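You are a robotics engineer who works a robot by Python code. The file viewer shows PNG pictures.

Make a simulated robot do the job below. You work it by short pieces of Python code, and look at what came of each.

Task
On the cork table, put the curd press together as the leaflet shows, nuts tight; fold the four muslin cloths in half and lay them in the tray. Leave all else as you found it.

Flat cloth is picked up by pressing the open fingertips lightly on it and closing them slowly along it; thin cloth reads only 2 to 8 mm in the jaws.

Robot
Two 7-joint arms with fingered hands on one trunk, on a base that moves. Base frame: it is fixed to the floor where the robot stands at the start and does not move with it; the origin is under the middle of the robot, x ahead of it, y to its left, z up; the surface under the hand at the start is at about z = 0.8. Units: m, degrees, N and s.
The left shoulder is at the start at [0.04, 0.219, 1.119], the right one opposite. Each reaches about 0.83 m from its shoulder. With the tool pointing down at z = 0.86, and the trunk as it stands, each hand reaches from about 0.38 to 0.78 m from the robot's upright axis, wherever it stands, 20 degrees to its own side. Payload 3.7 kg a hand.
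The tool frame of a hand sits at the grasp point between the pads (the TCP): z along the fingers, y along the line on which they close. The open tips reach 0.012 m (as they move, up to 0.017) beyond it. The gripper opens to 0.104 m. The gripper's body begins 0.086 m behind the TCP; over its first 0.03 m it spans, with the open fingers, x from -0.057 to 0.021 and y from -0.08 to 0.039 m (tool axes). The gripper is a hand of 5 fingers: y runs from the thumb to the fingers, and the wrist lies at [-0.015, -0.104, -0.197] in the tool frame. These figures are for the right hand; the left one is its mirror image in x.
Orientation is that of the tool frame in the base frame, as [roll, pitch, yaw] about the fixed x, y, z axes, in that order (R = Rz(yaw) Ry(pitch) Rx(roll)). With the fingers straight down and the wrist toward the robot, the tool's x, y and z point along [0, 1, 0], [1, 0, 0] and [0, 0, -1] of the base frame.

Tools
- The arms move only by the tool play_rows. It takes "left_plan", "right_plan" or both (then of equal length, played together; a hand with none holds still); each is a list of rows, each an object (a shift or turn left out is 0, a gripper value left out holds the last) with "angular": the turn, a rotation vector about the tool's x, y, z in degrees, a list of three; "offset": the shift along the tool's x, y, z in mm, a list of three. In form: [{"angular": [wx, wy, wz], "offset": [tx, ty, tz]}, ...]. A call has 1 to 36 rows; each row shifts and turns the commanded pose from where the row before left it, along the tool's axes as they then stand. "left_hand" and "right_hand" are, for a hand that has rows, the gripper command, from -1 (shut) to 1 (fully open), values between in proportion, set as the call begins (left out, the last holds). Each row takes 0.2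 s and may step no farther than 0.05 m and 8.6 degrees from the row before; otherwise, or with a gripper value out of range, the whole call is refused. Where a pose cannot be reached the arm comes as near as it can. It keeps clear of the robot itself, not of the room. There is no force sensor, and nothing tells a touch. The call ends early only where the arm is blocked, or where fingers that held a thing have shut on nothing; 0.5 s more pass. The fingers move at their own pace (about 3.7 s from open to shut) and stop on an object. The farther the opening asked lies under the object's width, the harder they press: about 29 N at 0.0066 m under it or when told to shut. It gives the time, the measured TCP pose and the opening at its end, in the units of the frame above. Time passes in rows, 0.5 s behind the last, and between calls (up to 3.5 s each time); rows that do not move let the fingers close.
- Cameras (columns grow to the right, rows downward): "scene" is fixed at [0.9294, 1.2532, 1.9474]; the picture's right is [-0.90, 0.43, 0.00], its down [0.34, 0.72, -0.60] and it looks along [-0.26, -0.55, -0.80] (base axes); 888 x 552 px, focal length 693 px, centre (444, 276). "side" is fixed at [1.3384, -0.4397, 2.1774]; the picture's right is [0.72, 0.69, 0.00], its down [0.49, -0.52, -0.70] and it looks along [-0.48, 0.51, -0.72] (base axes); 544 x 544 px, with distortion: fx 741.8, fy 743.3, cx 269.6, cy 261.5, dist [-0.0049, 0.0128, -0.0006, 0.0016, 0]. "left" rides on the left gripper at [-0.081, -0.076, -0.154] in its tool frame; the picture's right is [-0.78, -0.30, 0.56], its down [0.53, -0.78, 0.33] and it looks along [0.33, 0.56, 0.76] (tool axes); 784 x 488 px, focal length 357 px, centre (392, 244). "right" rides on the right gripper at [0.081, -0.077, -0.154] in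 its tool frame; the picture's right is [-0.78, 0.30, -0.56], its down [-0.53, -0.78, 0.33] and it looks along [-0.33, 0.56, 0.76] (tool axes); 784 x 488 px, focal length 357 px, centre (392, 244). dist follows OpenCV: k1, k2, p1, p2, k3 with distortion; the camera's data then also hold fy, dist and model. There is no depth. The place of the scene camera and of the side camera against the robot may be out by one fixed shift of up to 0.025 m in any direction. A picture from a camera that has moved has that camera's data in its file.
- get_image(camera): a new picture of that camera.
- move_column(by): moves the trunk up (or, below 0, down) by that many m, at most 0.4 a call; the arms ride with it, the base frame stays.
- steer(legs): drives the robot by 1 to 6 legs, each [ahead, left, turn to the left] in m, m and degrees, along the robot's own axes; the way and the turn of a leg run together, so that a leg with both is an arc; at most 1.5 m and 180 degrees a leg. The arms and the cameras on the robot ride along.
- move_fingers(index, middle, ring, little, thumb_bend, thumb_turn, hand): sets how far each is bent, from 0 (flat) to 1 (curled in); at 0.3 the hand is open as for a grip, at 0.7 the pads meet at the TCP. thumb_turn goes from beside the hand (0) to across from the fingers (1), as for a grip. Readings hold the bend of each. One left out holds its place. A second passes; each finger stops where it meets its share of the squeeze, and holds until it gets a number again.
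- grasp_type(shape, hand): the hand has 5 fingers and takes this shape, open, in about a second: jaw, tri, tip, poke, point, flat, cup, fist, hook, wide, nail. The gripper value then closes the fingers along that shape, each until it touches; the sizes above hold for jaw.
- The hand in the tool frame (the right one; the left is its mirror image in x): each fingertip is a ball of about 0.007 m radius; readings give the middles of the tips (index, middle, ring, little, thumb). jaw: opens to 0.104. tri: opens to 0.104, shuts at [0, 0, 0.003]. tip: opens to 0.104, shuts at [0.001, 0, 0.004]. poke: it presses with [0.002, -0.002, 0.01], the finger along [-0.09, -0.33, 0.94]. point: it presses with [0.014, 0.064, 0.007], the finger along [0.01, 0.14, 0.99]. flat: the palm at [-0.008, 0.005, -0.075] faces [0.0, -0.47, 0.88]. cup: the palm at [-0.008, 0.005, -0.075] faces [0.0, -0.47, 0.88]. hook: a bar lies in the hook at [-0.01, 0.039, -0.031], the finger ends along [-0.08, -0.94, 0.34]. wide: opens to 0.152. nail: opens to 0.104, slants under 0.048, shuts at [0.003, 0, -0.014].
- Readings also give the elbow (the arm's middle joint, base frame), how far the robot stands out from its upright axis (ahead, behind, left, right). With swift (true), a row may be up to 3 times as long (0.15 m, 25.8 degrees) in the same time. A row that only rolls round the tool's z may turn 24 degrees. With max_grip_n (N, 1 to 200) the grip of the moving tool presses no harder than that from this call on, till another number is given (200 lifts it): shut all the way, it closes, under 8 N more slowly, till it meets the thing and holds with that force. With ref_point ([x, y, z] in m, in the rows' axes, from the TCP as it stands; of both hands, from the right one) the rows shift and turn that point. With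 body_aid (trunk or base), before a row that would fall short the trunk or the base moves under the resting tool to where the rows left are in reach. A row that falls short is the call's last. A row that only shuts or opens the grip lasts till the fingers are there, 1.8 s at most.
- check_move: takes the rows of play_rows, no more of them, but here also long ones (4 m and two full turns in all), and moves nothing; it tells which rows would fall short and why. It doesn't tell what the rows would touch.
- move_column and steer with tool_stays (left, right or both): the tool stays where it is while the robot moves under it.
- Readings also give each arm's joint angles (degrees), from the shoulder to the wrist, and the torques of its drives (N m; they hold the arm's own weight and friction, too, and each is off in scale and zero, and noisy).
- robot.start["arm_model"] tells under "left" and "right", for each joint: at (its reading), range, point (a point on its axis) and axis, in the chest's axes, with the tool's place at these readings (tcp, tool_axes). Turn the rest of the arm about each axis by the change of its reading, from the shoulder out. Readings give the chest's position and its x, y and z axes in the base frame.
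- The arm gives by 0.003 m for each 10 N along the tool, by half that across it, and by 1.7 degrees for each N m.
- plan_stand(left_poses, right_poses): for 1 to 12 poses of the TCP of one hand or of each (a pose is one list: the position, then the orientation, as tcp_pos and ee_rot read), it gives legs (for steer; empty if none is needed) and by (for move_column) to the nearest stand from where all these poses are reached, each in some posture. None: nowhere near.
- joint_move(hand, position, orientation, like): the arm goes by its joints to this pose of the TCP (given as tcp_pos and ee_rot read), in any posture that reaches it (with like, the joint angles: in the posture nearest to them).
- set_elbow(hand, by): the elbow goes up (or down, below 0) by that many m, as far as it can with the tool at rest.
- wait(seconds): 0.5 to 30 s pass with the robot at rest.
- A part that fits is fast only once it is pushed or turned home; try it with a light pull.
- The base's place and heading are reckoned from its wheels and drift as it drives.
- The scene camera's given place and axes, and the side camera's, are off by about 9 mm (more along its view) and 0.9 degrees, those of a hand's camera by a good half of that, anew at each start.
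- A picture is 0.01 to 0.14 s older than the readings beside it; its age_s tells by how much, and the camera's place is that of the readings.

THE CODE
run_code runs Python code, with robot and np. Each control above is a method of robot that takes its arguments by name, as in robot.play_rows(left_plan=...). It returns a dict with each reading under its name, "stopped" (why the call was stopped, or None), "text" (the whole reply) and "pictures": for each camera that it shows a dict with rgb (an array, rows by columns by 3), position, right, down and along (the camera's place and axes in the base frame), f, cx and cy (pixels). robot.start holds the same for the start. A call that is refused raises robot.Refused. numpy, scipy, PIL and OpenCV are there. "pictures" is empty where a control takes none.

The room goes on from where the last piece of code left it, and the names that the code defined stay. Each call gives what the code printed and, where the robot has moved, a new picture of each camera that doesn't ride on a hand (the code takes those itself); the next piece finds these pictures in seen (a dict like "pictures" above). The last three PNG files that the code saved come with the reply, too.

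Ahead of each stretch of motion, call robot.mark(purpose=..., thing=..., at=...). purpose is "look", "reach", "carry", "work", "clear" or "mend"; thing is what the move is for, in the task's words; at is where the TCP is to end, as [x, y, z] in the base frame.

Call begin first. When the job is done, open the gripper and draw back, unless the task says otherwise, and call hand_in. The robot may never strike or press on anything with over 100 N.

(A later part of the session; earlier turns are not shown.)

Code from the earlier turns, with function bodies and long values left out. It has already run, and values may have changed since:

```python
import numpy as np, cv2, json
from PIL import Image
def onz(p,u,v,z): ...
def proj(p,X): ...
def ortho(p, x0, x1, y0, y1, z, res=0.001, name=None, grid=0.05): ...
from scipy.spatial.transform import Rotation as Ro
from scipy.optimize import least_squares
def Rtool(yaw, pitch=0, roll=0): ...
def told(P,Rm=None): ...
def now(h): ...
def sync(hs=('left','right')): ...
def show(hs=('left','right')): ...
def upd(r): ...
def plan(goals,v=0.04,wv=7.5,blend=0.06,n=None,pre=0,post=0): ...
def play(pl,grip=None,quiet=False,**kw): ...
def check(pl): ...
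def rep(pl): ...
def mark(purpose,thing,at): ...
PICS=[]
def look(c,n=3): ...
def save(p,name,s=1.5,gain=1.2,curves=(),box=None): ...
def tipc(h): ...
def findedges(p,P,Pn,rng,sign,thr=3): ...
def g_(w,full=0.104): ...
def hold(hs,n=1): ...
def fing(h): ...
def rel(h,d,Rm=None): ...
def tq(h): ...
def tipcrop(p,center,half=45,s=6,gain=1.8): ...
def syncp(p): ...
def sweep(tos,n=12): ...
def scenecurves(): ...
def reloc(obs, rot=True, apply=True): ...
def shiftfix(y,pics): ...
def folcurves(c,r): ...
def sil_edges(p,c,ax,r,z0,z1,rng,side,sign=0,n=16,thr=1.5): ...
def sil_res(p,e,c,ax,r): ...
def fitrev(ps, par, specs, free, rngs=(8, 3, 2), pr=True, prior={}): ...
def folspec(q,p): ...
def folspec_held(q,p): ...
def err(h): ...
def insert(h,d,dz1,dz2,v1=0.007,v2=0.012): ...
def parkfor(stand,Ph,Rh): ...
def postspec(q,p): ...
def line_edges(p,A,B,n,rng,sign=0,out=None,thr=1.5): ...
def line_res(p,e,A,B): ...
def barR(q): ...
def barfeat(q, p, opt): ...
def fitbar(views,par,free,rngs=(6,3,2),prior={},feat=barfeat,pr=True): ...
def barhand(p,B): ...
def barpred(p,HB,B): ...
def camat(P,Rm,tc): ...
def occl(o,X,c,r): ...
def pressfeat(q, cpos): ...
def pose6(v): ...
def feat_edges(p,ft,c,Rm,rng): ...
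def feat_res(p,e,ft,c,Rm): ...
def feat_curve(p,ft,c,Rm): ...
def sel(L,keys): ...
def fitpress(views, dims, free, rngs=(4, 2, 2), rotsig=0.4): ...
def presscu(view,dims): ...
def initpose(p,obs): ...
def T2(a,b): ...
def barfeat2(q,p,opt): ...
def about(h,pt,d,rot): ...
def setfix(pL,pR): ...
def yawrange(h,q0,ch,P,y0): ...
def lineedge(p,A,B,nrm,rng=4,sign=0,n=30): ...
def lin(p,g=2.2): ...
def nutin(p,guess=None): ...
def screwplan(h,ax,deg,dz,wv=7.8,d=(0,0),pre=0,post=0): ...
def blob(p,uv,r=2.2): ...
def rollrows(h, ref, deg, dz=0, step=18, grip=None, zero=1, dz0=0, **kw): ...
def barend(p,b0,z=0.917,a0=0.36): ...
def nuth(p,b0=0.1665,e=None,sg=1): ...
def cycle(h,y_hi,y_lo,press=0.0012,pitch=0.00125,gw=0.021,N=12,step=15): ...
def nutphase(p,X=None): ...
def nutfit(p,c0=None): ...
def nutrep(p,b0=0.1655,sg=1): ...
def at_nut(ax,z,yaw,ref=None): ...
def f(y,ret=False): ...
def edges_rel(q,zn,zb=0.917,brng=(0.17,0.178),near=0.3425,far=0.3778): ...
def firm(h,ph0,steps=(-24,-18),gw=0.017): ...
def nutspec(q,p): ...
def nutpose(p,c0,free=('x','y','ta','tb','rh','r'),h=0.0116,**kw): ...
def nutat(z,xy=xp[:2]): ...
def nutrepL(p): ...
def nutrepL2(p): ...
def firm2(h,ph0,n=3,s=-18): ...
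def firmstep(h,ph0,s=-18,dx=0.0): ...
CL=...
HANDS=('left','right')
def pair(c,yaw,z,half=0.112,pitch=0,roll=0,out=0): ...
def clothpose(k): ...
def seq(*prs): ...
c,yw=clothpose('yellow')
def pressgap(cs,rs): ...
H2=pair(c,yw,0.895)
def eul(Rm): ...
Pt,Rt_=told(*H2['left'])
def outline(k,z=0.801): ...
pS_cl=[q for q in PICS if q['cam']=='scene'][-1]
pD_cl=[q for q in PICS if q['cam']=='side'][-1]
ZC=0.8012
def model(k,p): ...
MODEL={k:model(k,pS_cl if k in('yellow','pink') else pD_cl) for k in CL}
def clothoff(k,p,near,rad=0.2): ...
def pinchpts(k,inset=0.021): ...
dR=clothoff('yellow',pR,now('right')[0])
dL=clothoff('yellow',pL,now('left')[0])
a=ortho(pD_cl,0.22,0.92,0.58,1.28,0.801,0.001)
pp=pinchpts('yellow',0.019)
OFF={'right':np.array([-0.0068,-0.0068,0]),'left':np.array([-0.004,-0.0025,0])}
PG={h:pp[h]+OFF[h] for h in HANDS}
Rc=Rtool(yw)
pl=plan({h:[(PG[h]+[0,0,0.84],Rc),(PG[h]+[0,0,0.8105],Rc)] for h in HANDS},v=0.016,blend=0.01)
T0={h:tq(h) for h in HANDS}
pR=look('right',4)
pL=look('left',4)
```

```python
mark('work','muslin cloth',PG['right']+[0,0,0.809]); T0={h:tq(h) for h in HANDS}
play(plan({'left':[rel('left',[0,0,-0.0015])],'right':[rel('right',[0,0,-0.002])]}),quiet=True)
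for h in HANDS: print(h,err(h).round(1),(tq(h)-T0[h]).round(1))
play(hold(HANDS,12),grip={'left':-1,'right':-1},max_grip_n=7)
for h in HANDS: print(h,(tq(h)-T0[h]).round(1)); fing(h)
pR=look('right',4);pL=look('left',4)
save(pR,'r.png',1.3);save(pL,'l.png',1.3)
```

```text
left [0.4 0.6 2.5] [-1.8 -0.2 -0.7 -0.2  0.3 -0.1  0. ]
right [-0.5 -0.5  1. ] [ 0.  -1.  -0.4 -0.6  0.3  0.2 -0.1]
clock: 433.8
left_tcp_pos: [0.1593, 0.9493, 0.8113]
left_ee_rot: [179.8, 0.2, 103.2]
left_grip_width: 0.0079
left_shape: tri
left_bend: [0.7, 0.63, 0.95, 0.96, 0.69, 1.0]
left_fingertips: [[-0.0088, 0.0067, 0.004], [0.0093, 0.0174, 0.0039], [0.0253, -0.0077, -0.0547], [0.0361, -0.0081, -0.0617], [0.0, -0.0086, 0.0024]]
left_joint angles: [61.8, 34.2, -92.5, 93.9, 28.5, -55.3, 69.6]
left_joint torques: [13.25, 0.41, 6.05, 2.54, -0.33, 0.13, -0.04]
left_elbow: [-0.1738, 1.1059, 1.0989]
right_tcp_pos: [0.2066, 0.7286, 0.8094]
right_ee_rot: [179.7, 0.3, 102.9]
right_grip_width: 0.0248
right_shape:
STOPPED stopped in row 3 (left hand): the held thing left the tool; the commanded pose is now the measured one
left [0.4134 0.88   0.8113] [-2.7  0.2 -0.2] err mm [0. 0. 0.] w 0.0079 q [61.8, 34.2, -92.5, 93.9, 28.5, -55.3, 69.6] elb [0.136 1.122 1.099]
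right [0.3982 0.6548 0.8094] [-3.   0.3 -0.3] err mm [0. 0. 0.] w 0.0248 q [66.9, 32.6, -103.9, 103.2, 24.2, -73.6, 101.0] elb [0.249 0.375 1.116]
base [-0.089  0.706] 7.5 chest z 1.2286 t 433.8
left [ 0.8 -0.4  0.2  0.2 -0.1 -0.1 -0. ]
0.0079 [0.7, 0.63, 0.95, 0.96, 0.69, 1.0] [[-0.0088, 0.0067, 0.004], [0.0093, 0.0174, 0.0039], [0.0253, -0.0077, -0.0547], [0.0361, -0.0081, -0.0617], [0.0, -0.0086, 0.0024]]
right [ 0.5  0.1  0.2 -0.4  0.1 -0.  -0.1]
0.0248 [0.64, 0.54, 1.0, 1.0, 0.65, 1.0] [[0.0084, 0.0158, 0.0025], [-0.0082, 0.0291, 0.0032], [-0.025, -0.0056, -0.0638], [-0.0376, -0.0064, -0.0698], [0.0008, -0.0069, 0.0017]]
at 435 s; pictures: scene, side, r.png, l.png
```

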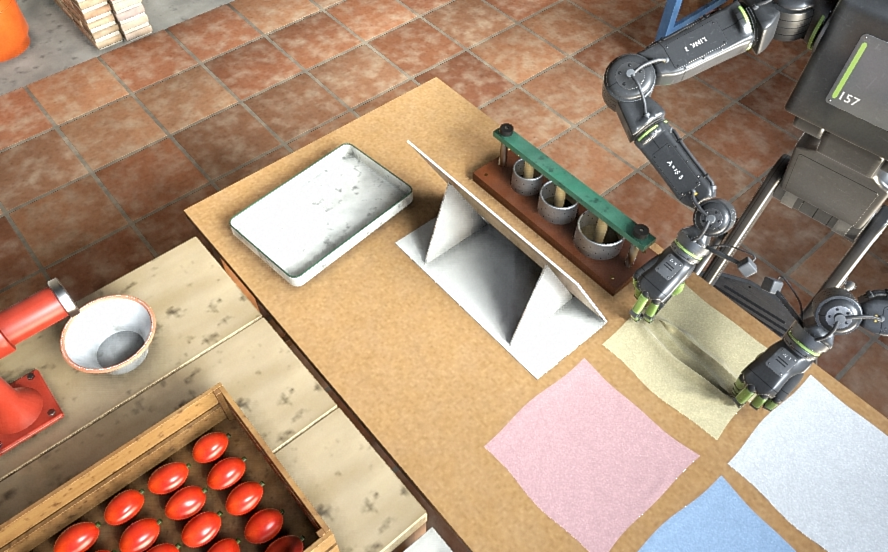

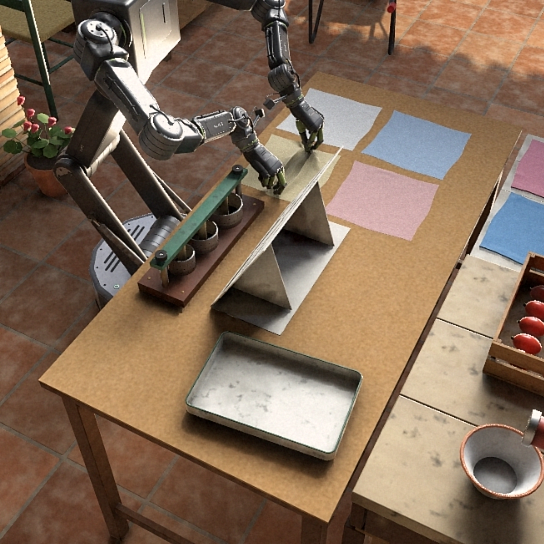

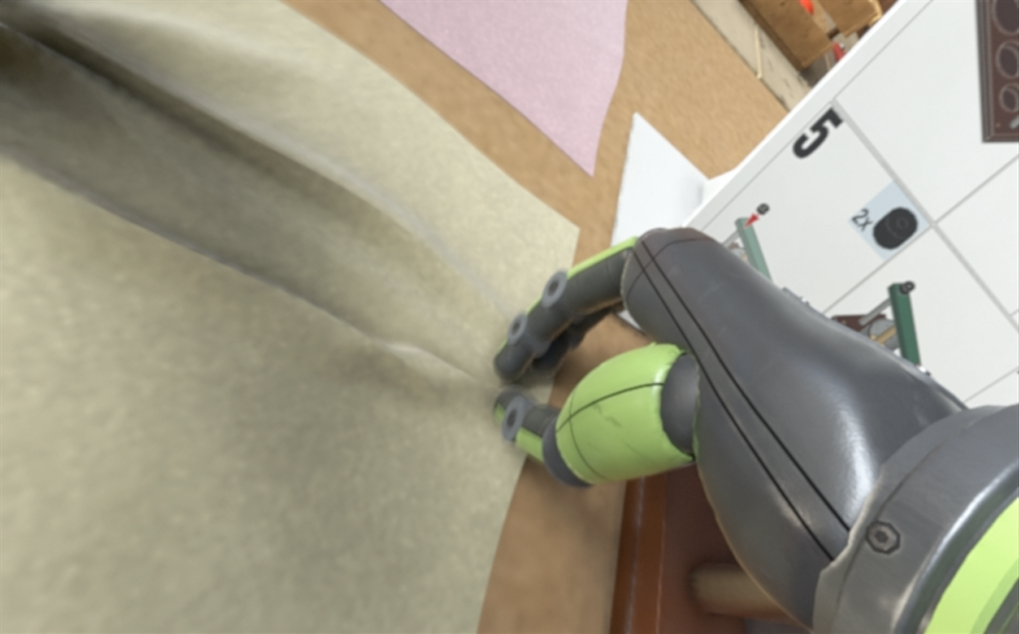

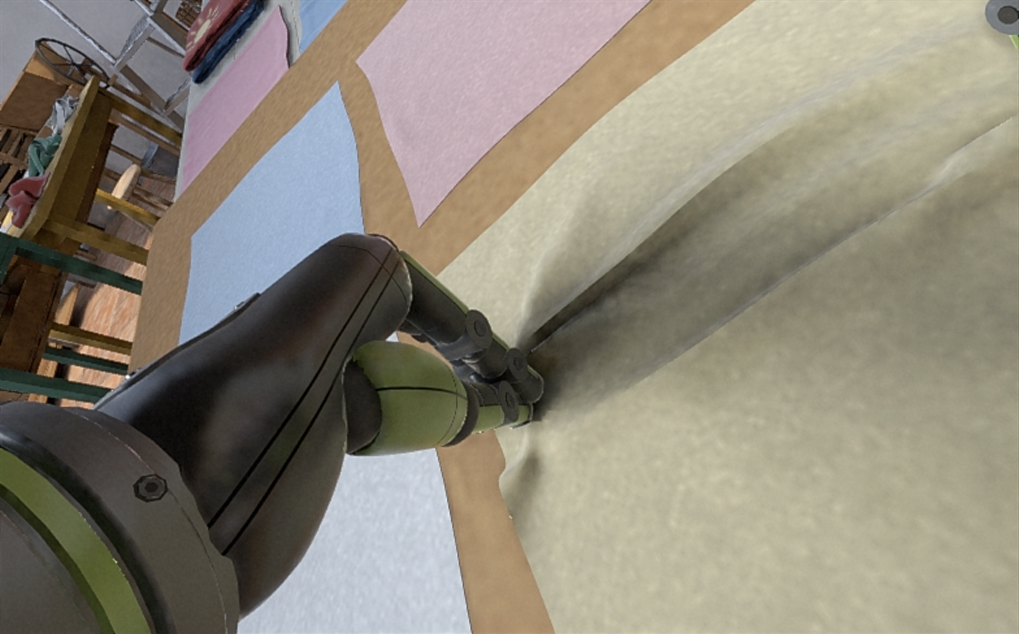

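```python
pR=look('right',8);pL=look('left',8);pS=look('scene',8);pD=look('side',8)
Image.fromarray(np.hstack([tipcrop(pL,(400,300),70,5,1.8),tipcrop(pR,(392,300),70,5,1.6)])).save('c.png')
Image.fromarray(np.hstack([tipcrop(pS,(695,360),100,3.5,1.1),tipcrop(pD,(298,165),50,7,1.4)])).save('c2.png')
a=ortho(pS,0.22,0.60,0.58,0.96,0.801,0.0005)
for e in MODEL['yellow']:
    for X in e: cv2.circle(a,(int((0.96-X[1])*2000),int((0.60-X[0])*2000)),1,(255,0,0),-1)
Image.fromarray(a).save('o.png')
for h in HANDS: fing(h)
```

```text
0.0079 [0.7, 0.63, 0.95, 0.96, 0.69, 1.0] [[-0.0088, 0.0067, 0.004], [0.0093, 0.0174, 0.0039], [0.0253, -0.0077, -0.0547], [0.0361, -0.0081, -0.0617], [0.0, -0.0086, 0.0024]]
0.0248 [0.64, 0.54, 1.0, 1.0, 0.65, 1.0] [[0.0084, 0.0158, 0.0025], [-0.0082, 0.0291, 0.0032], [-0.025, -0.0056, -0.0638], [-0.0376, -0.0064, -0.0698], [0.0008, -0.0069, 0.0017]]
at 435 s; pictures: c.png, c2.png, o.png
```

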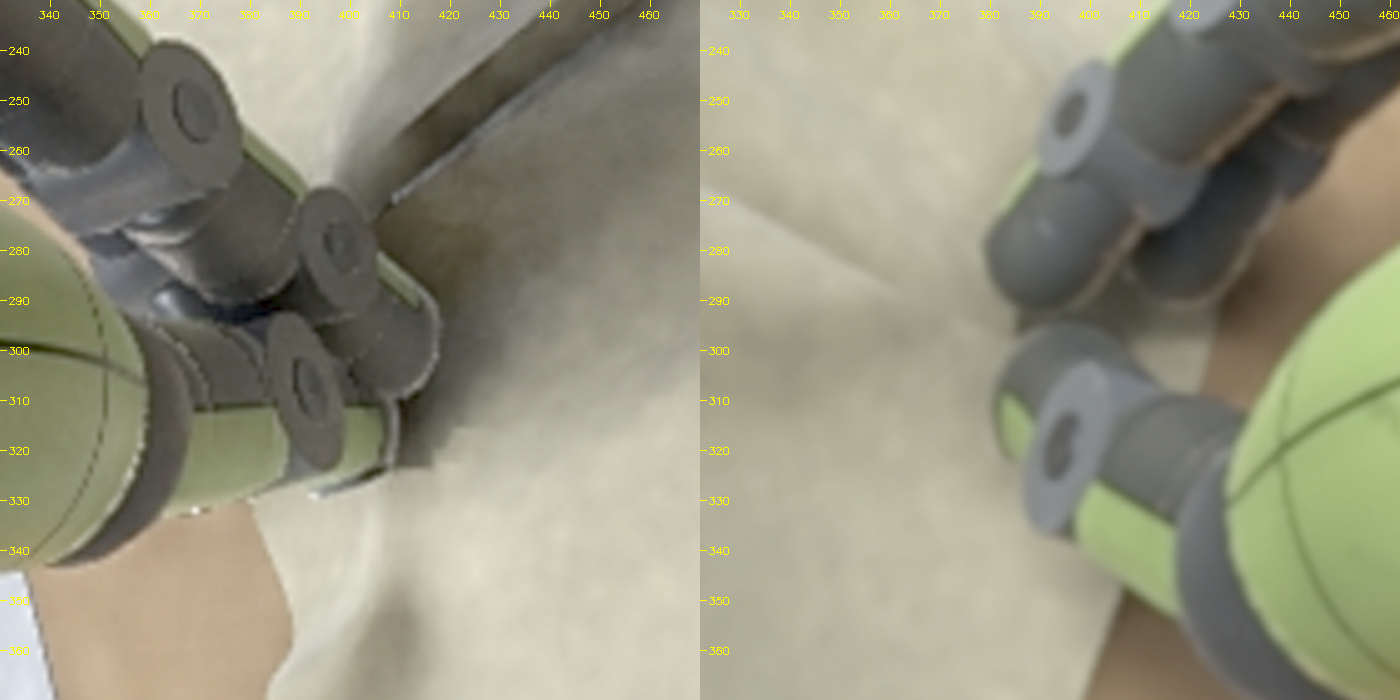

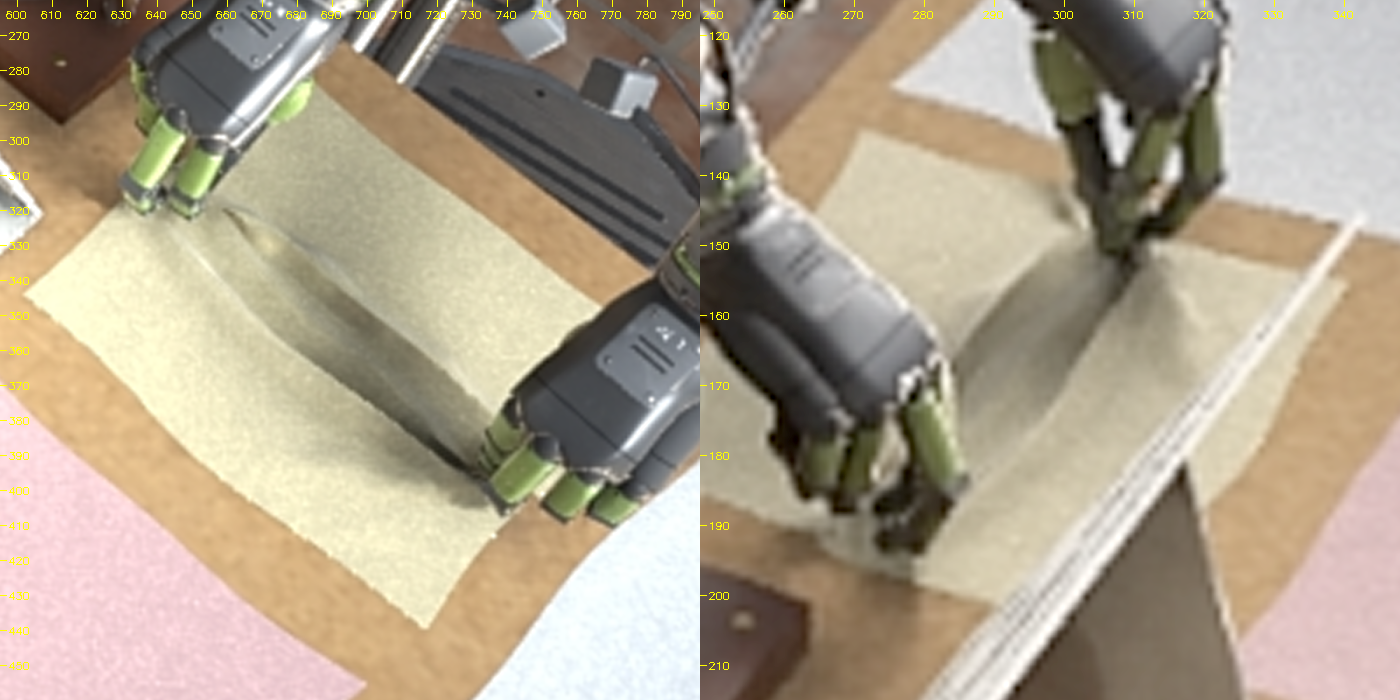

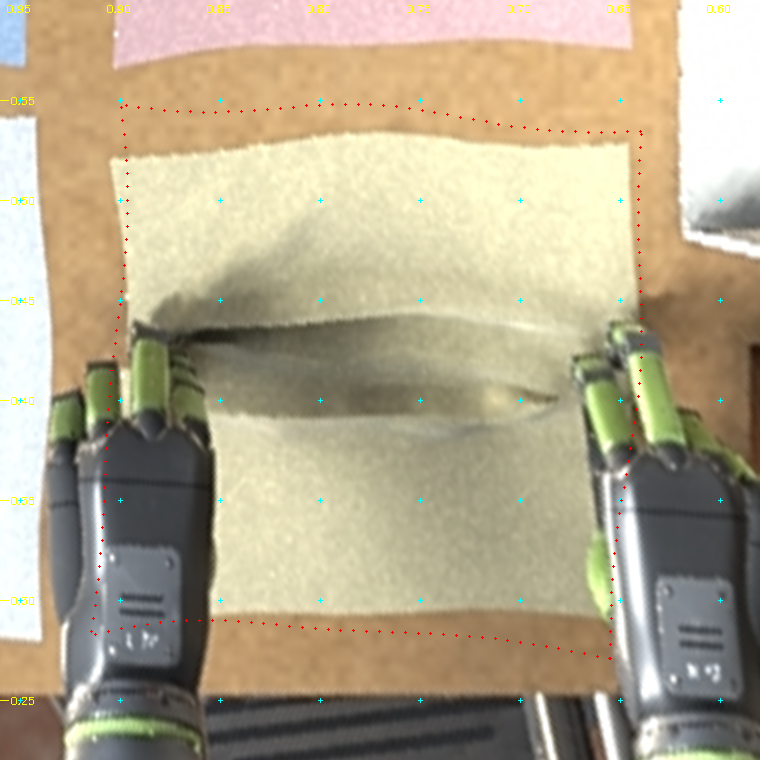

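```python
T0={h:tq(h) for h in HANDS}
mark('work','muslin cloth',rel('right',[0,0,-0.001])[0])
play(plan({'left':[rel('left',[0,0,-0.001])],'right':[rel('right',[0,0,-0.0012])]},post=5),grip={'left':-1,'right':-1},max_grip_n=25)
for h in HANDS: print(h,(tq(h)-T0[h]).round(1)); fing(h)
pR=look('right',5);pL=look('left',5)
Image.fromarray(np.hstack([tipcrop(pL,(400,300),70,5,1.8),tipcrop(pR,(392,300),70,5,1.6)])).save('c.png')
```

```text
left [0.4127 0.8805 0.8106] [-2.8  0.1 -0.2] err mm [-0.7  0.5  0.3] w 0.0 q [61.7, 34.2, -92.6, 93.8, 28.5, -55.1, 69.5] elb [0.136 1.122 1.099]
right [0.3996 0.6553 0.8112] [-3.1  0.5 -0.2] err mm [1.4 0.5 3. ] w 0.0 q [66.9, 32.6, -103.7, 103.1, 24.2, -73.6, 101.0] elb [0.25  0.376 1.116]
base [-0.089  0.706] 7.5 chest z 1.2287 t 436.7
left [ 1.1  0.6  0.9 -0.2 -0.2  0.   0. ]
0.0 [0.71, 0.75, 1.0, 1.0, 0.7, 1.0] [[-0.0086, 0.0013, 0.003], [0.0104, -0.005, -0.0031], [0.0263, -0.0046, -0.066], [0.0371, -0.0051, -0.0702], [0.0007, 0.0108, -0.0009]]
right [-1.9 -1.5 -1.2  0.5  0.7  0.3 -0. ]
0.0 [0.7, 0.69, 0.95, 0.96, 0.7, 1.0] [[0.0106, 0.003, 0.0045], [-0.0083, 0.0069, 0.0052], [-0.025, -0.0067, -0.056], [-0.0367, -0.0093, -0.0617], [0.0003, -0.0029, 0.0037]]
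at 437 s; pictures: scene, side, c.png
```

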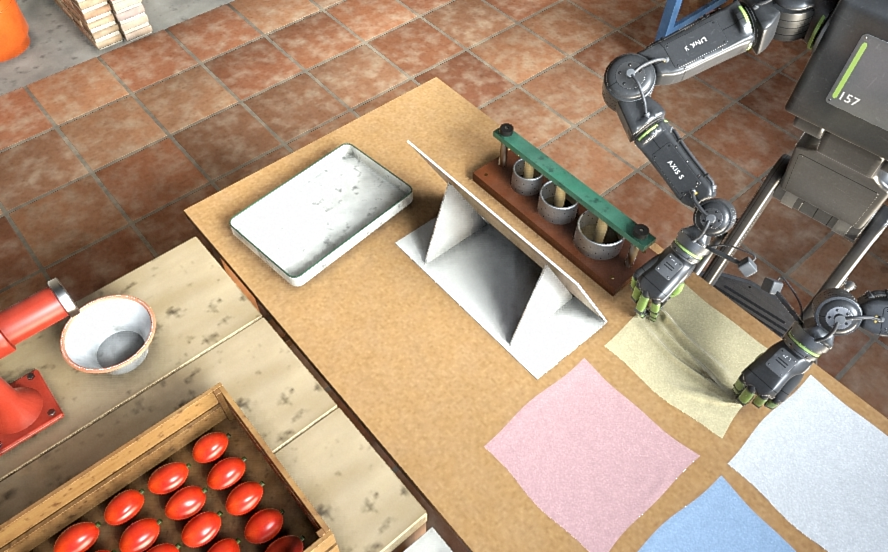

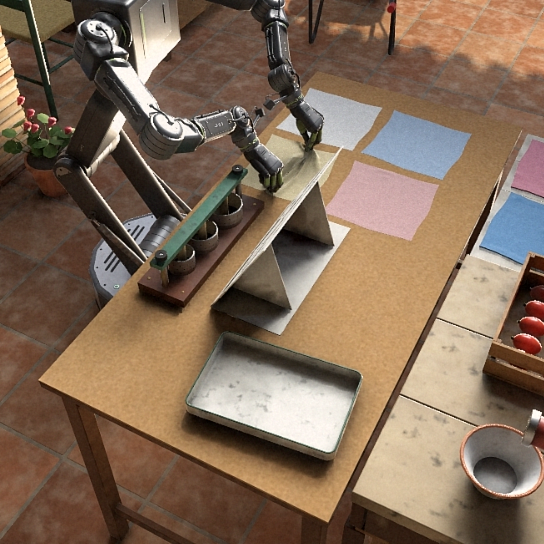

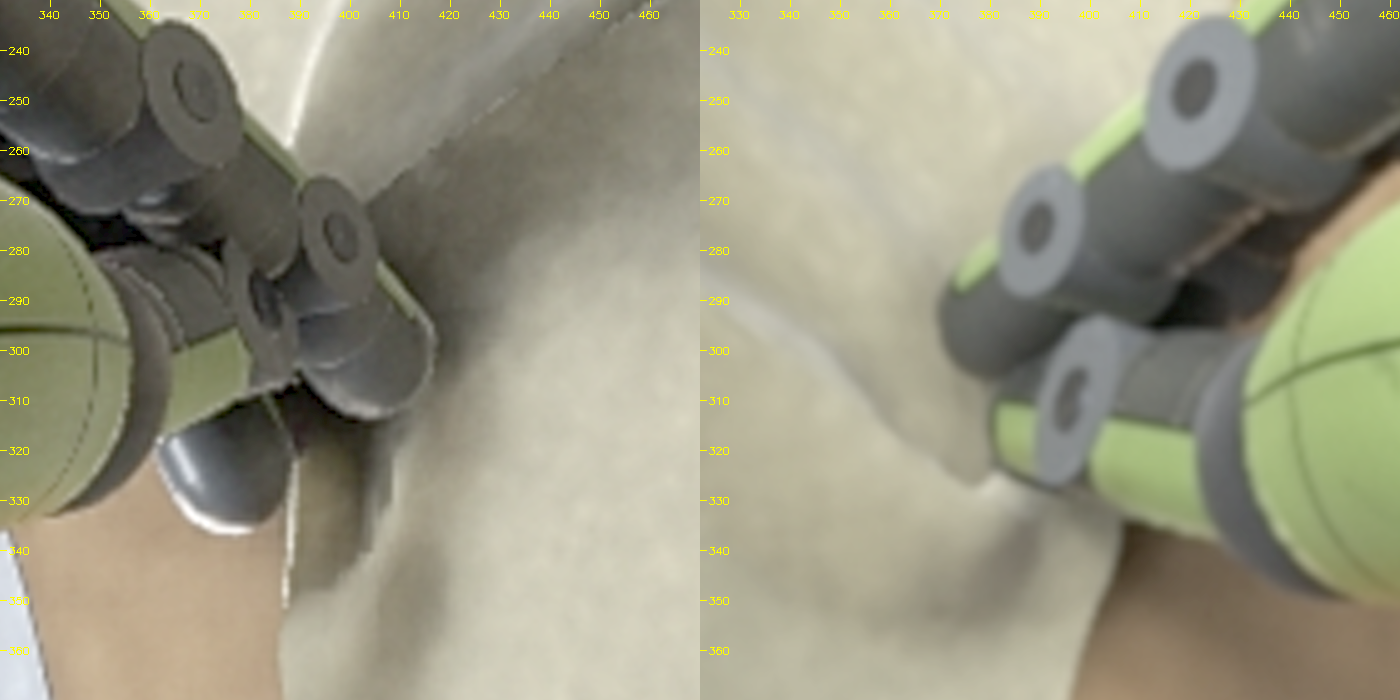

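```python
mark('carry','muslin cloth',rel('right',[0,0,0.03])[0])
play(plan({h:[rel(h,[0,0,0.032])] for h in HANDS},v=0.008))
for h in HANDS: fing(h)
pR=look('right',5);pL=look('left',5);pS=look('scene',6);pD=look('side',6)
Image.fromarray(np.hstack([tipcrop(pL,(420,300),140,2.5,1.5),tipcrop(pR,(364,300),140,2.5,1.4)])).save('c.png')
Image.fromarray(np.hstack([tipcrop(pS,(695,360),100,3.5,1.1),tipcrop(pD,(298,165),50,7,1.4)])).save('c2.png')
```

```text
left [0.413  0.8805 0.8417] [-2.7  0.2 -0.2] err mm [-0.4  0.5 -0.6] w 0.0 q [64.3, 35.7, -91.0, 97.8, 31.6, -58.6, 68.2] elb [0.136 1.13  1.112]
right [0.397  0.6562 0.8403] [-3.   0.2 -0.2] err mm [-1.3  1.4  0.1] w 0.0 q [69.3, 33.9, -101.7, 107.1, 27.3, -76.9, 99.4] elb [0.252 0.371 1.128]
base [-0.089  0.706] 7.5 chest z 1.2286 t 439.4
0.0 [0.7, 0.75, 0.99, 1.0, 0.76, 1.0] [[-0.0116, 0.0005, 0.0039], [0.0099, -0.0055, -0.0022], [0.0252, -0.0064, -0.0606], [0.0373, -0.0064, -0.066], [0.0006, 0.0064, -0.0019]]
0.0 [0.7, 0.7, 0.99, 1.0, 0.73, 1.0] [[0.0104, 0.0017, 0.004], [-0.0109, 0.005, 0.0042], [-0.0253, -0.0067, -0.0611], [-0.0362, -0.0067, -0.0671], [-0.001, -0.0014, 0.0001]]
at 439 s; pictures: scene, side, c.png, c2.png
```

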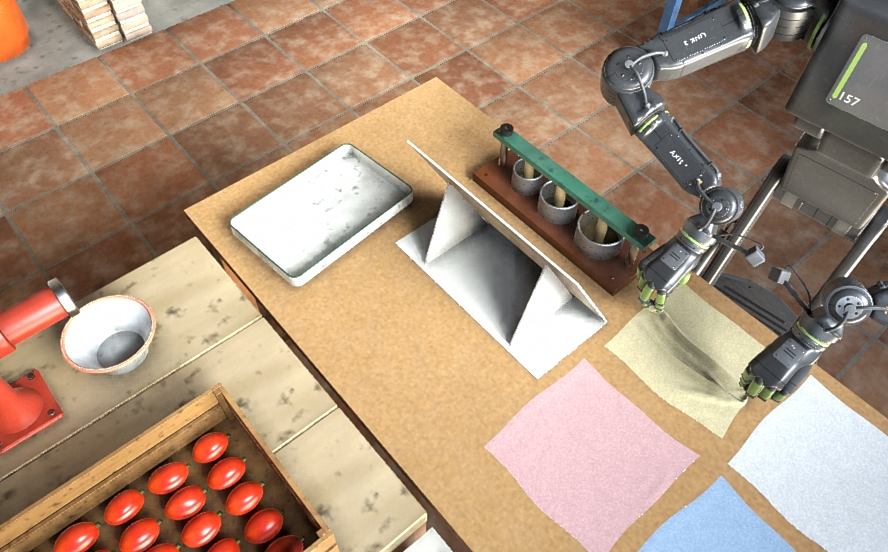

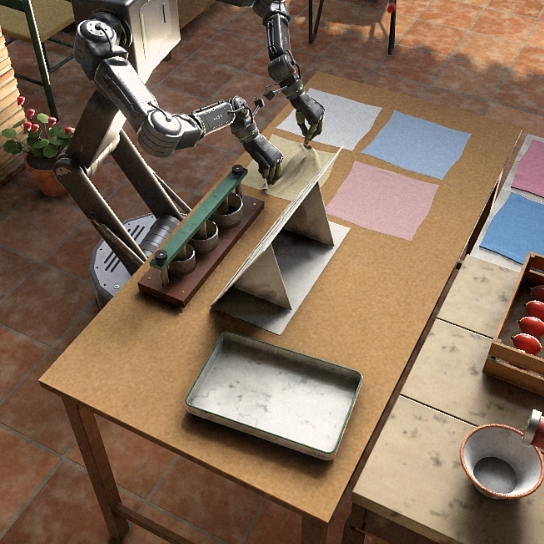

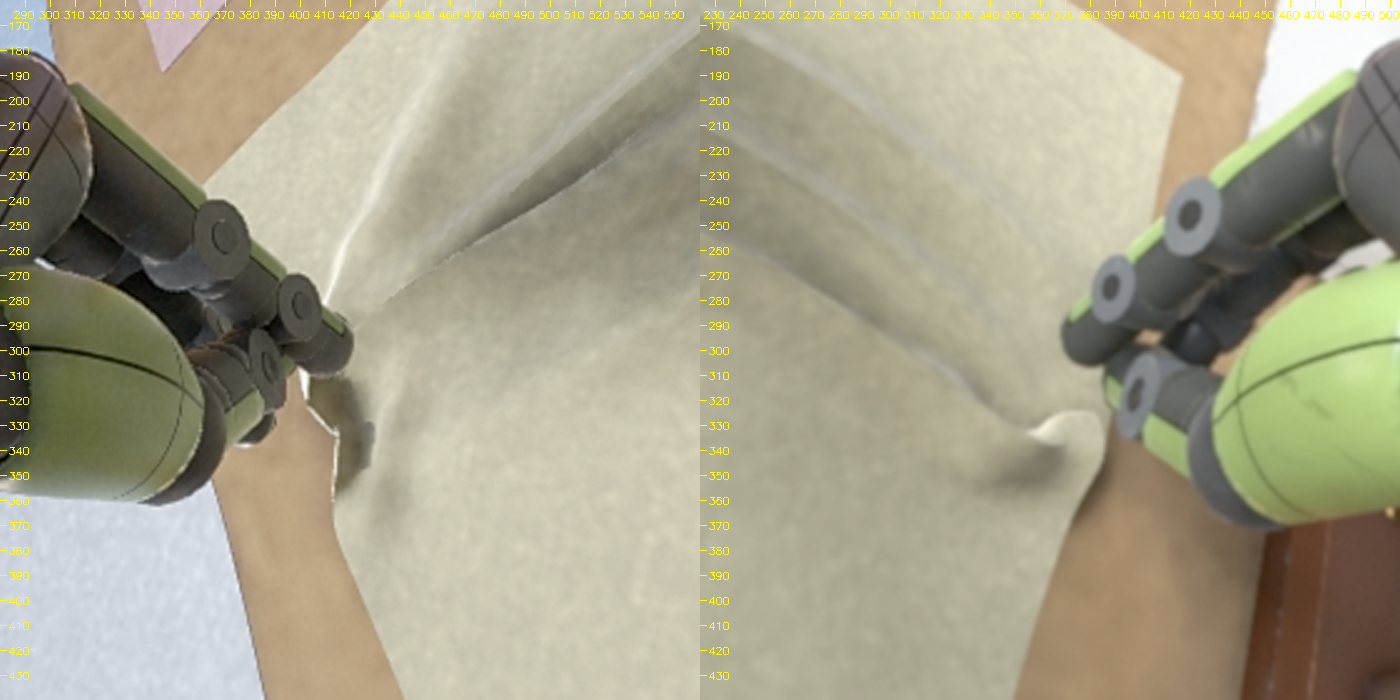

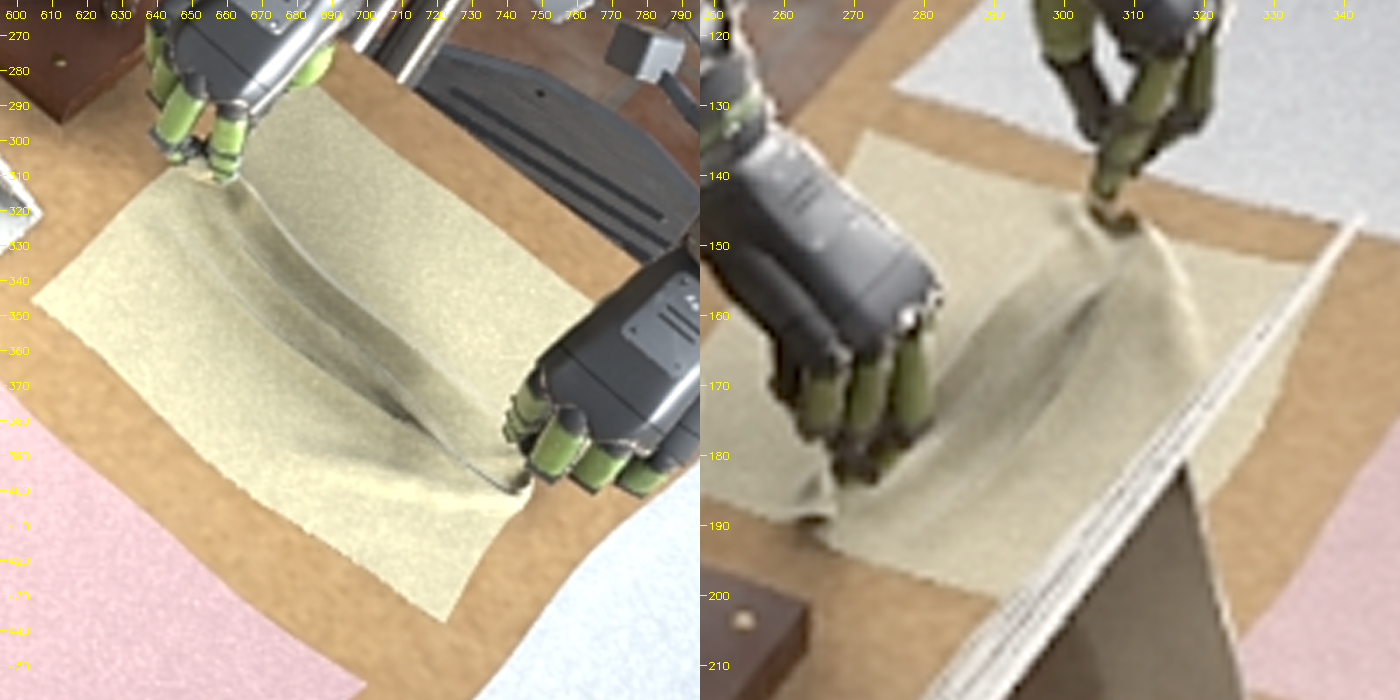

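```python
pR=look('right',10);pL=look('left',10)
def enh(p,box,s,name):
    x0,y0,x1,y1=box; im=np.asarray(p['rgb'],np.float32)[y0:y1,x0:x1]; lo,hi=np.percentile(im,[3,99.5]); im=np.clip((im-lo)/(hi-lo),0,1)*255
    im=cv2.resize(im,None,fx=s,fy=s,interpolation=cv2.INTER_CUBIC).clip(0,255).astype(np.uint8)
    for k in range(x0//50*50+50,x1,50): cv2.putText(im,str(k),(int((k-x0)*s)-12,12),0,0.4,(255,0,0),1)
    for k in range(y0//50*50+50,y1,50): cv2.putText(im,str(k),(2,int((k-y0)*s)+4),0,0.4,(255,0,0),1)
    if name: Image.fromarray(im).save(name)
    return im
enh(pL,(340,0,784,488),2.4,'l.png');enh(pR,(0,0,444,488),2.4,'r.png')
a=ortho(pS,0.24,0.58,0.60,0.94,0.801,0.0005);b=ortho(pD,0.24,0.58,0.60,0.94,0.801,0.0005)
Image.fromarray(np.hstack([a,b])).save('o.png')
```

```text
at 439 s; pictures: l.png, r.png, o.png
```

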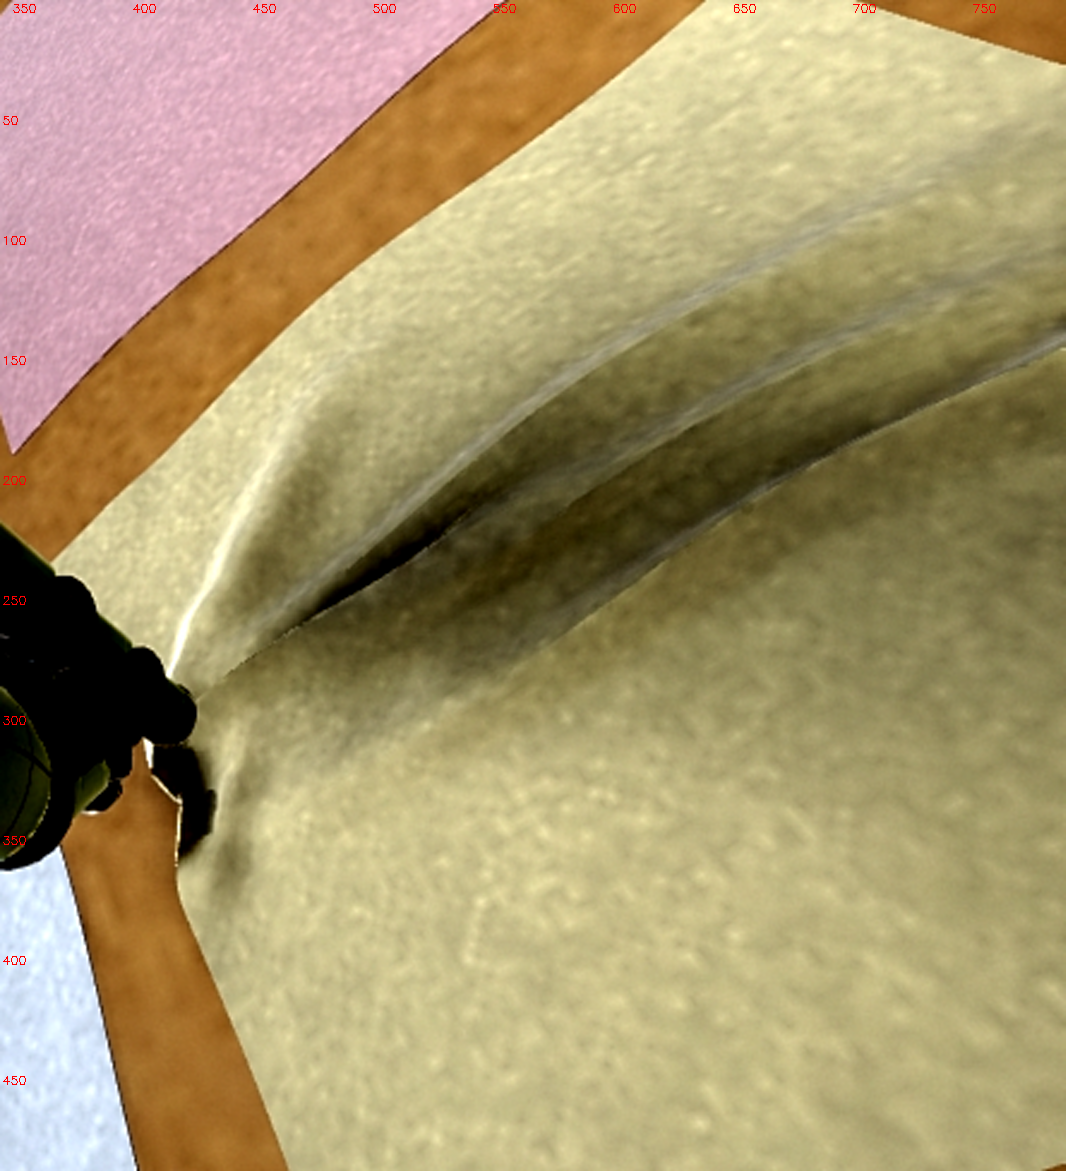

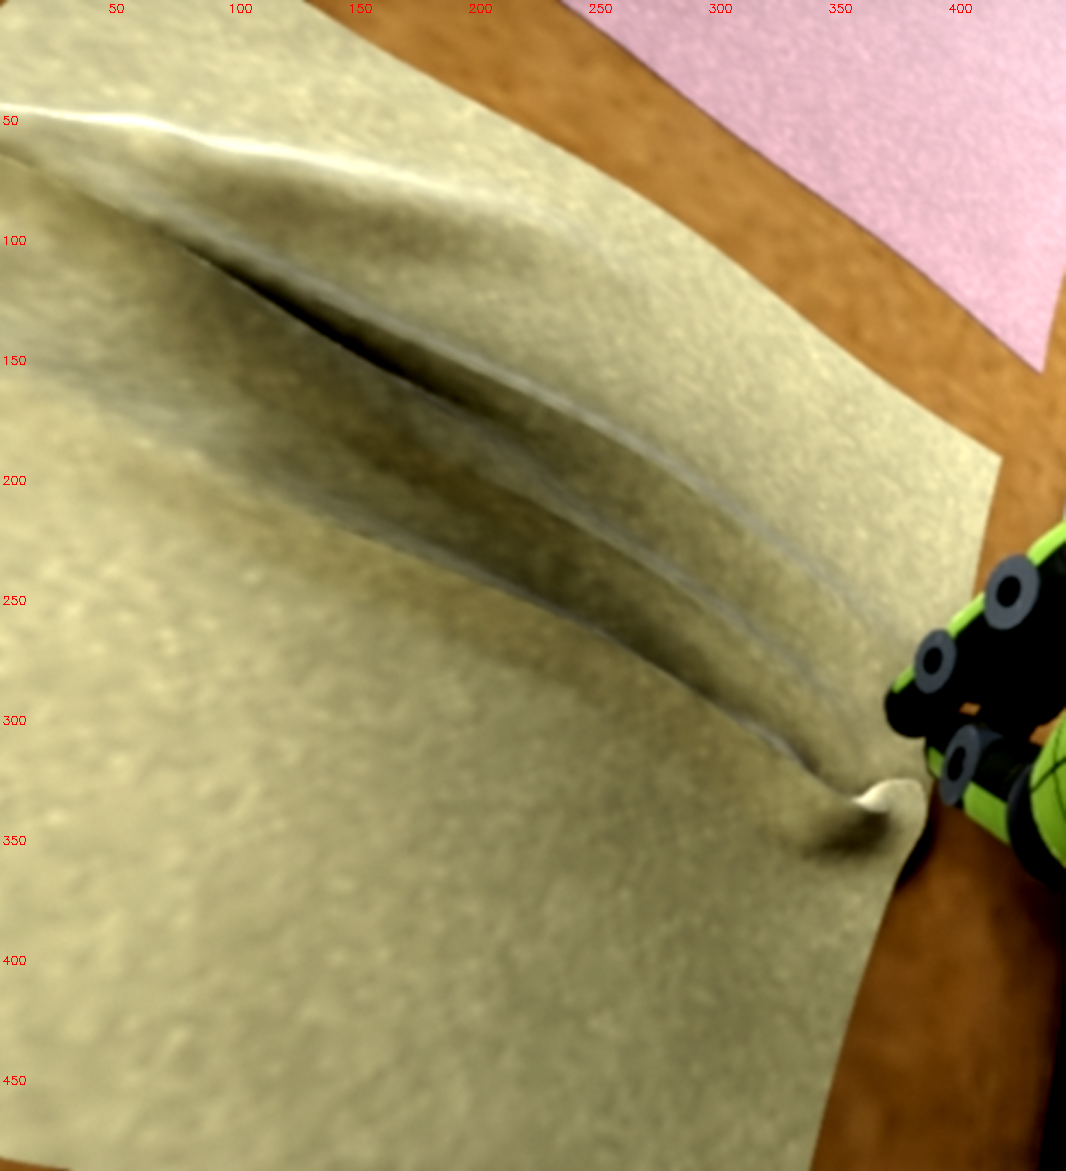

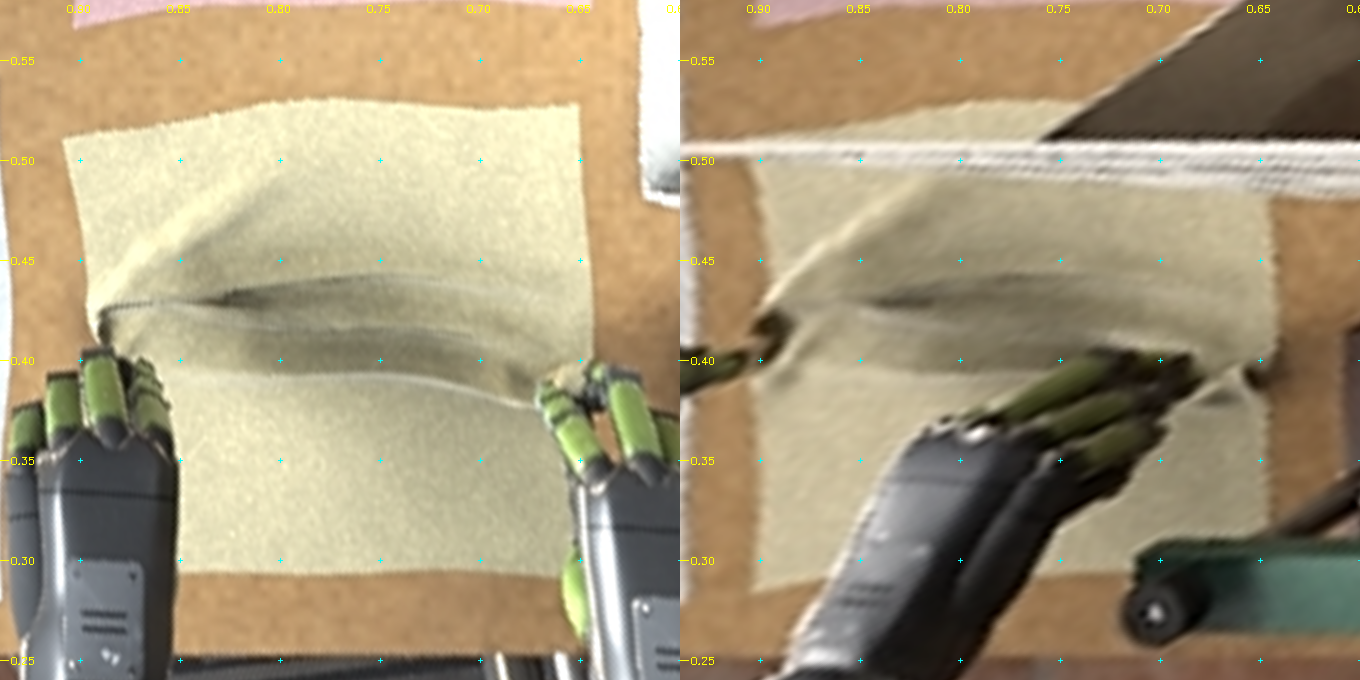

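```python
Image.fromarray(np.vstack([np.hstack([tipcrop(pL,(415,320),45,6,1.5),tipcrop(pS,(743,395),18,15,1.1),tipcrop(pD,(308,146),15,18,1.5)]),np.hstack([tipcrop(pR,(370,330),45,6,1.3),tipcrop(pS,(655,310),18,15,1.1),tipcrop(pD,(268,186),15,18,1.5)])])).save('c.png')
for h in HANDS: print(h,tipc(h)[[0,1,4]].round(4)); print(proj(pS,tipc(h)[[0,1,4]]-OFF[h]).round(1),proj(pD,tipc(h)[[0,1,4]]-OFF[h]).round(1))
for z in (0.80,0.81,0.82,0.83):
    X=onz(pL,402,312,z)-OFF['left'];Y=onz(pR,378,325,z)-OFF['right']; print(z,X.round(3),proj(pS,X).round(1),proj(pD,X).round(1),'|',Y.round(3),proj(pS,Y).round(1),proj(pD,Y).round(1))
```

```text
left [[0.413  0.8689 0.8378]
 [0.408  0.8907 0.8438]
 [0.4194 0.8808 0.8436]]
[[742.9 382.2]
 [756.3 387.4]
 [747.7 387.4]] [[305.7 141.2]
 [307.5 135.3]
 [309.5 138.2]]
right [[0.3992 0.6665 0.8363]
 [0.4014 0.645  0.8362]
 [0.3955 0.6553 0.8402]]
[[658.7 308.3]
 [649.2 301.9]
 [655.9 302.4]] [[271.9 177.5]
 [269.  182. ]
 [268.9 178.2]]
0.8 [0.432 0.897 0.8  ] [[742.3 406.4]] [[313.1 148.3]] | [0.406 0.651 0.8  ] [[644.9 311.3]] [[268.2 191.7]]
0.81 [0.427 0.892 0.81 ] [[743.8 400.5]] [[311.1 146. ]] | [0.402 0.656 0.81 ] [[649.6 309. ]] [[267.8 187.6]]
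0.82 [0.422 0.887 0.82 ] [[745.3 394.5]] [[309.1 143.7]] | [0.398 0.661 0.82 ] [[654.3 306.8]] [[267.4 183.4]]
0.83 [0.417 0.883 0.83 ] [[746.8 388.4]] [[307.1 141.4]] | [0.394 0.666 0.83 ] [[659.1 304.5]] [[267.  179.3]]
at 439 s; pictures: c.png
```

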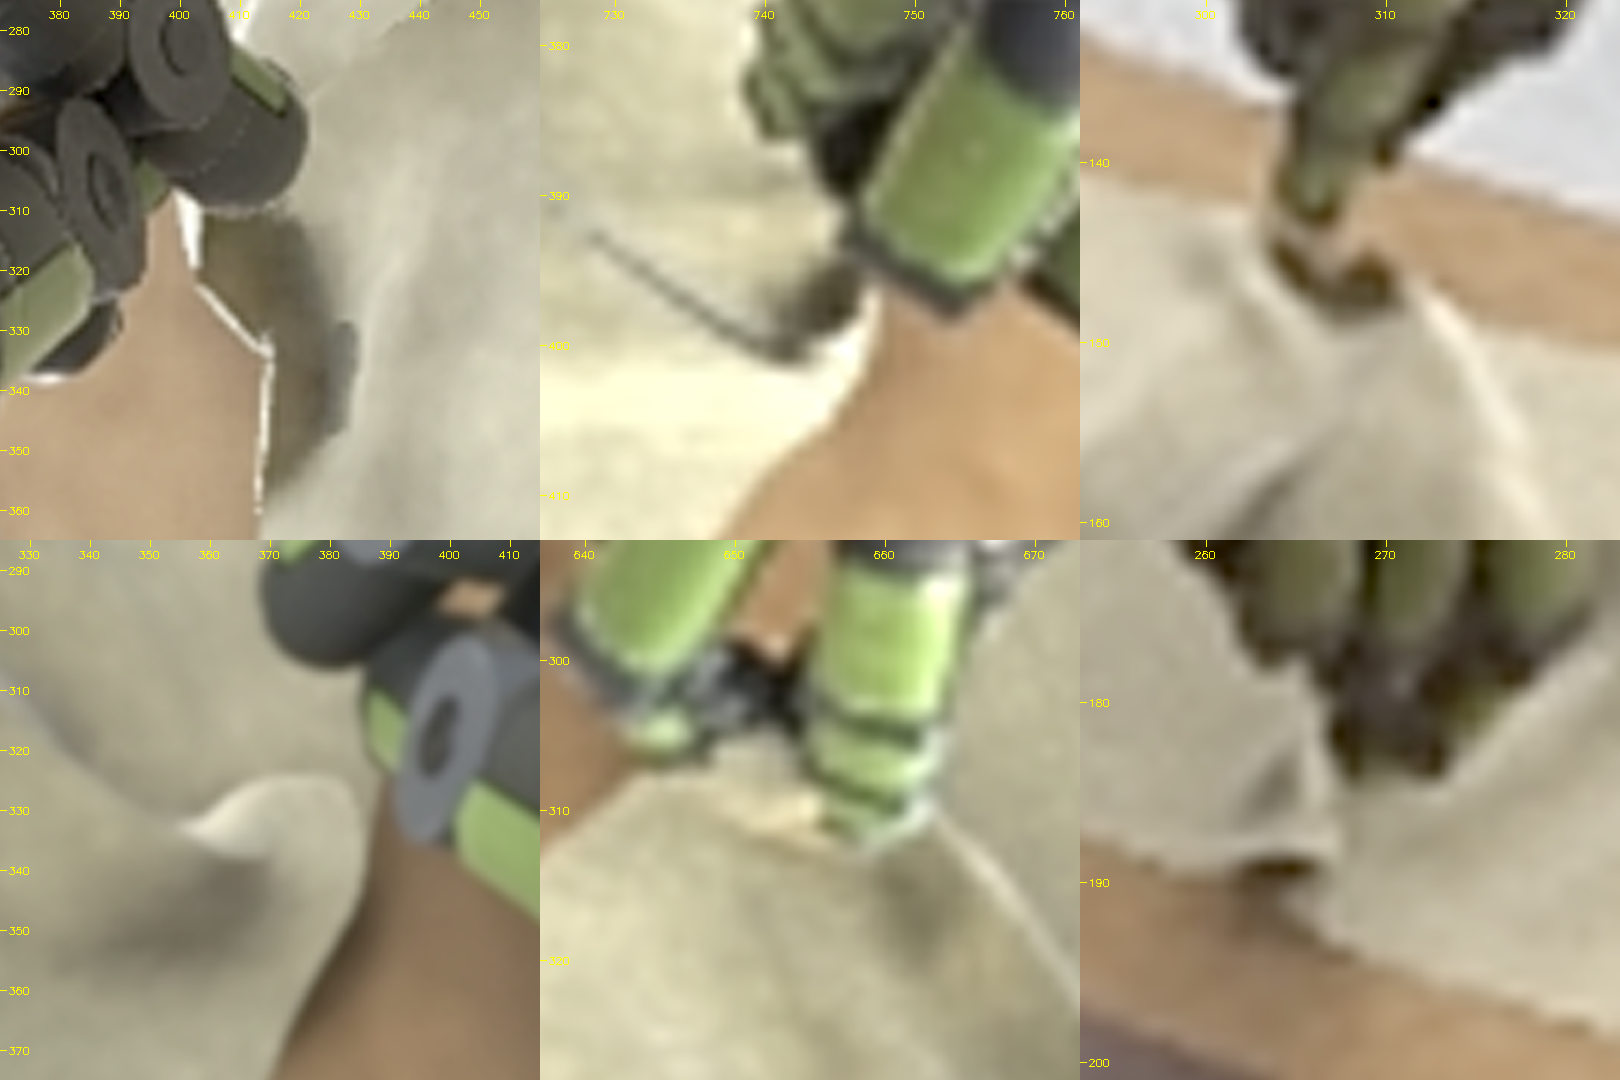

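```python
mark('mend','muslin cloth',(0.403,0.66,0.811))
for h in HANDS: upd(robot.grasp_type(shape='jaw',hand=h))
sync()
PG={'right':np.array([0.4095,0.667,0])+OFF['right'],'left':np.array([0.401,0.875,0])+OFF['left']}; ZP={'right':0.8110,'left':0.8118}
pl=plan({h:[(PG[h]+[0,0,0.83],Rc),(PG[h]+[0,0,ZP[h]],Rc)] for h in HANDS},v=0.007,blend=0.005,pre=3); print(len(pl['left']),check(pl)[:100])
play(pl,grip={'left':g_(0.068),'right':g_(0.068)},max_grip_n=12)
for h in HANDS: fing(h)
pR0=look('right',3);pL0=look('left',3)
play(hold(HANDS,1),grip={'left':g_(0.03),'right':g_(0.03)})
for h in HANDS: fing(h)
pR=look('right',5);pL=look('left',5)
Image.fromarray(np.vstack([np.hstack([tipcrop(a_,(420,305),110,3,1.5),tipcrop(b_,(364,305),110,3,1.4)]) for a_,b_ in ((pL0,pR0),(pL,pR))])).save('c.png')
```

```text
11 every row is in reach
left fingertips at the last pose, as now bent (base frame): [[0.199, 0.944, 0.
left [0.3966 0.8723 0.8117] [-2.8  0.1 -0.2] err mm [-0.4 -0.2 -0.1] w 0.067 q [60.2, 34.9, -91.7, 97.7, 26.3, -58.0, 71.2] elb [0.13  1.124 1.093]
right [0.4034 0.6608 0.8107] [-3.   0.2 -0.2] err mm [ 0.7  0.6 -0.3] w 0.0691 q [67.1, 31.6, -103.4, 101.8, 25.0, -73.4, 100.4] elb [0.252 0.381 1.115]
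base [-0.089  0.706] 7.5 chest z 1.2283 t 445.0
0.067 [0.44, 0.44, 0.44, 0.44, 0.45, 0.99] [[-0.0064, 0.0408, 0.0036], [0.0108, 0.0404, 0.0041], [0.0273, 0.0421, 0.0], [0.043, 0.0435, -0.0135], [-0.0007, -0.0412, 0.0029]]
0.0691 [0.44, 0.44, 0.44, 0.44, 0.43, 0.99] [[0.0059, 0.0407, 0.004], [-0.0109, 0.0409, 0.0036], [-0.0274, 0.0419, -0.0004], [-0.042, 0.0429, -0.0125], [0.0003, -0.0422, 0.0033]]
left [0.3965 0.8725 0.812 ] [-2.8  0.2 -0.2] err mm [-0.5 -0.   0.2] w 0.0306 q [60.2, 34.9, -91.7, 97.7, 26.3, -58.1, 71.2] elb [0.129 1.125 1.093]
right [0.4032 0.6603 0.8107] [-3.   0.2 -0.2] err mm [ 0.5  0.1 -0.3] w 0.0234 q [67.1, 31.6, -103.3, 101.8, 25.0, -73.4, 100.4] elb [0.252 0.381 1.116]
base [-0.089  0.706] 7.5 chest z 1.2283 t 446.5
0.0306 [0.58, 0.58, 0.59, 0.59, 0.58, 1.0] [[-0.006, 0.0218, 0.0037], [0.0108, 0.0225, 0.004], [0.0275, 0.0213, -0.0001], [0.0429, 0.0247, -0.012], [-0.0005, -0.0235, 0.0036]]
0.0234 [0.65, 0.63, 0.64, 0.65, 0.62, 1.0] [[0.006, 0.0149, 0.0029], [-0.0104, 0.0166, 0.0033], [-0.0272, 0.0148, -0.0003], [-0.0434, 0.0155, -0.0121], [0.0002, -0.0129, 0.0009]]
at 447 s; pictures: scene, side, c.png
```

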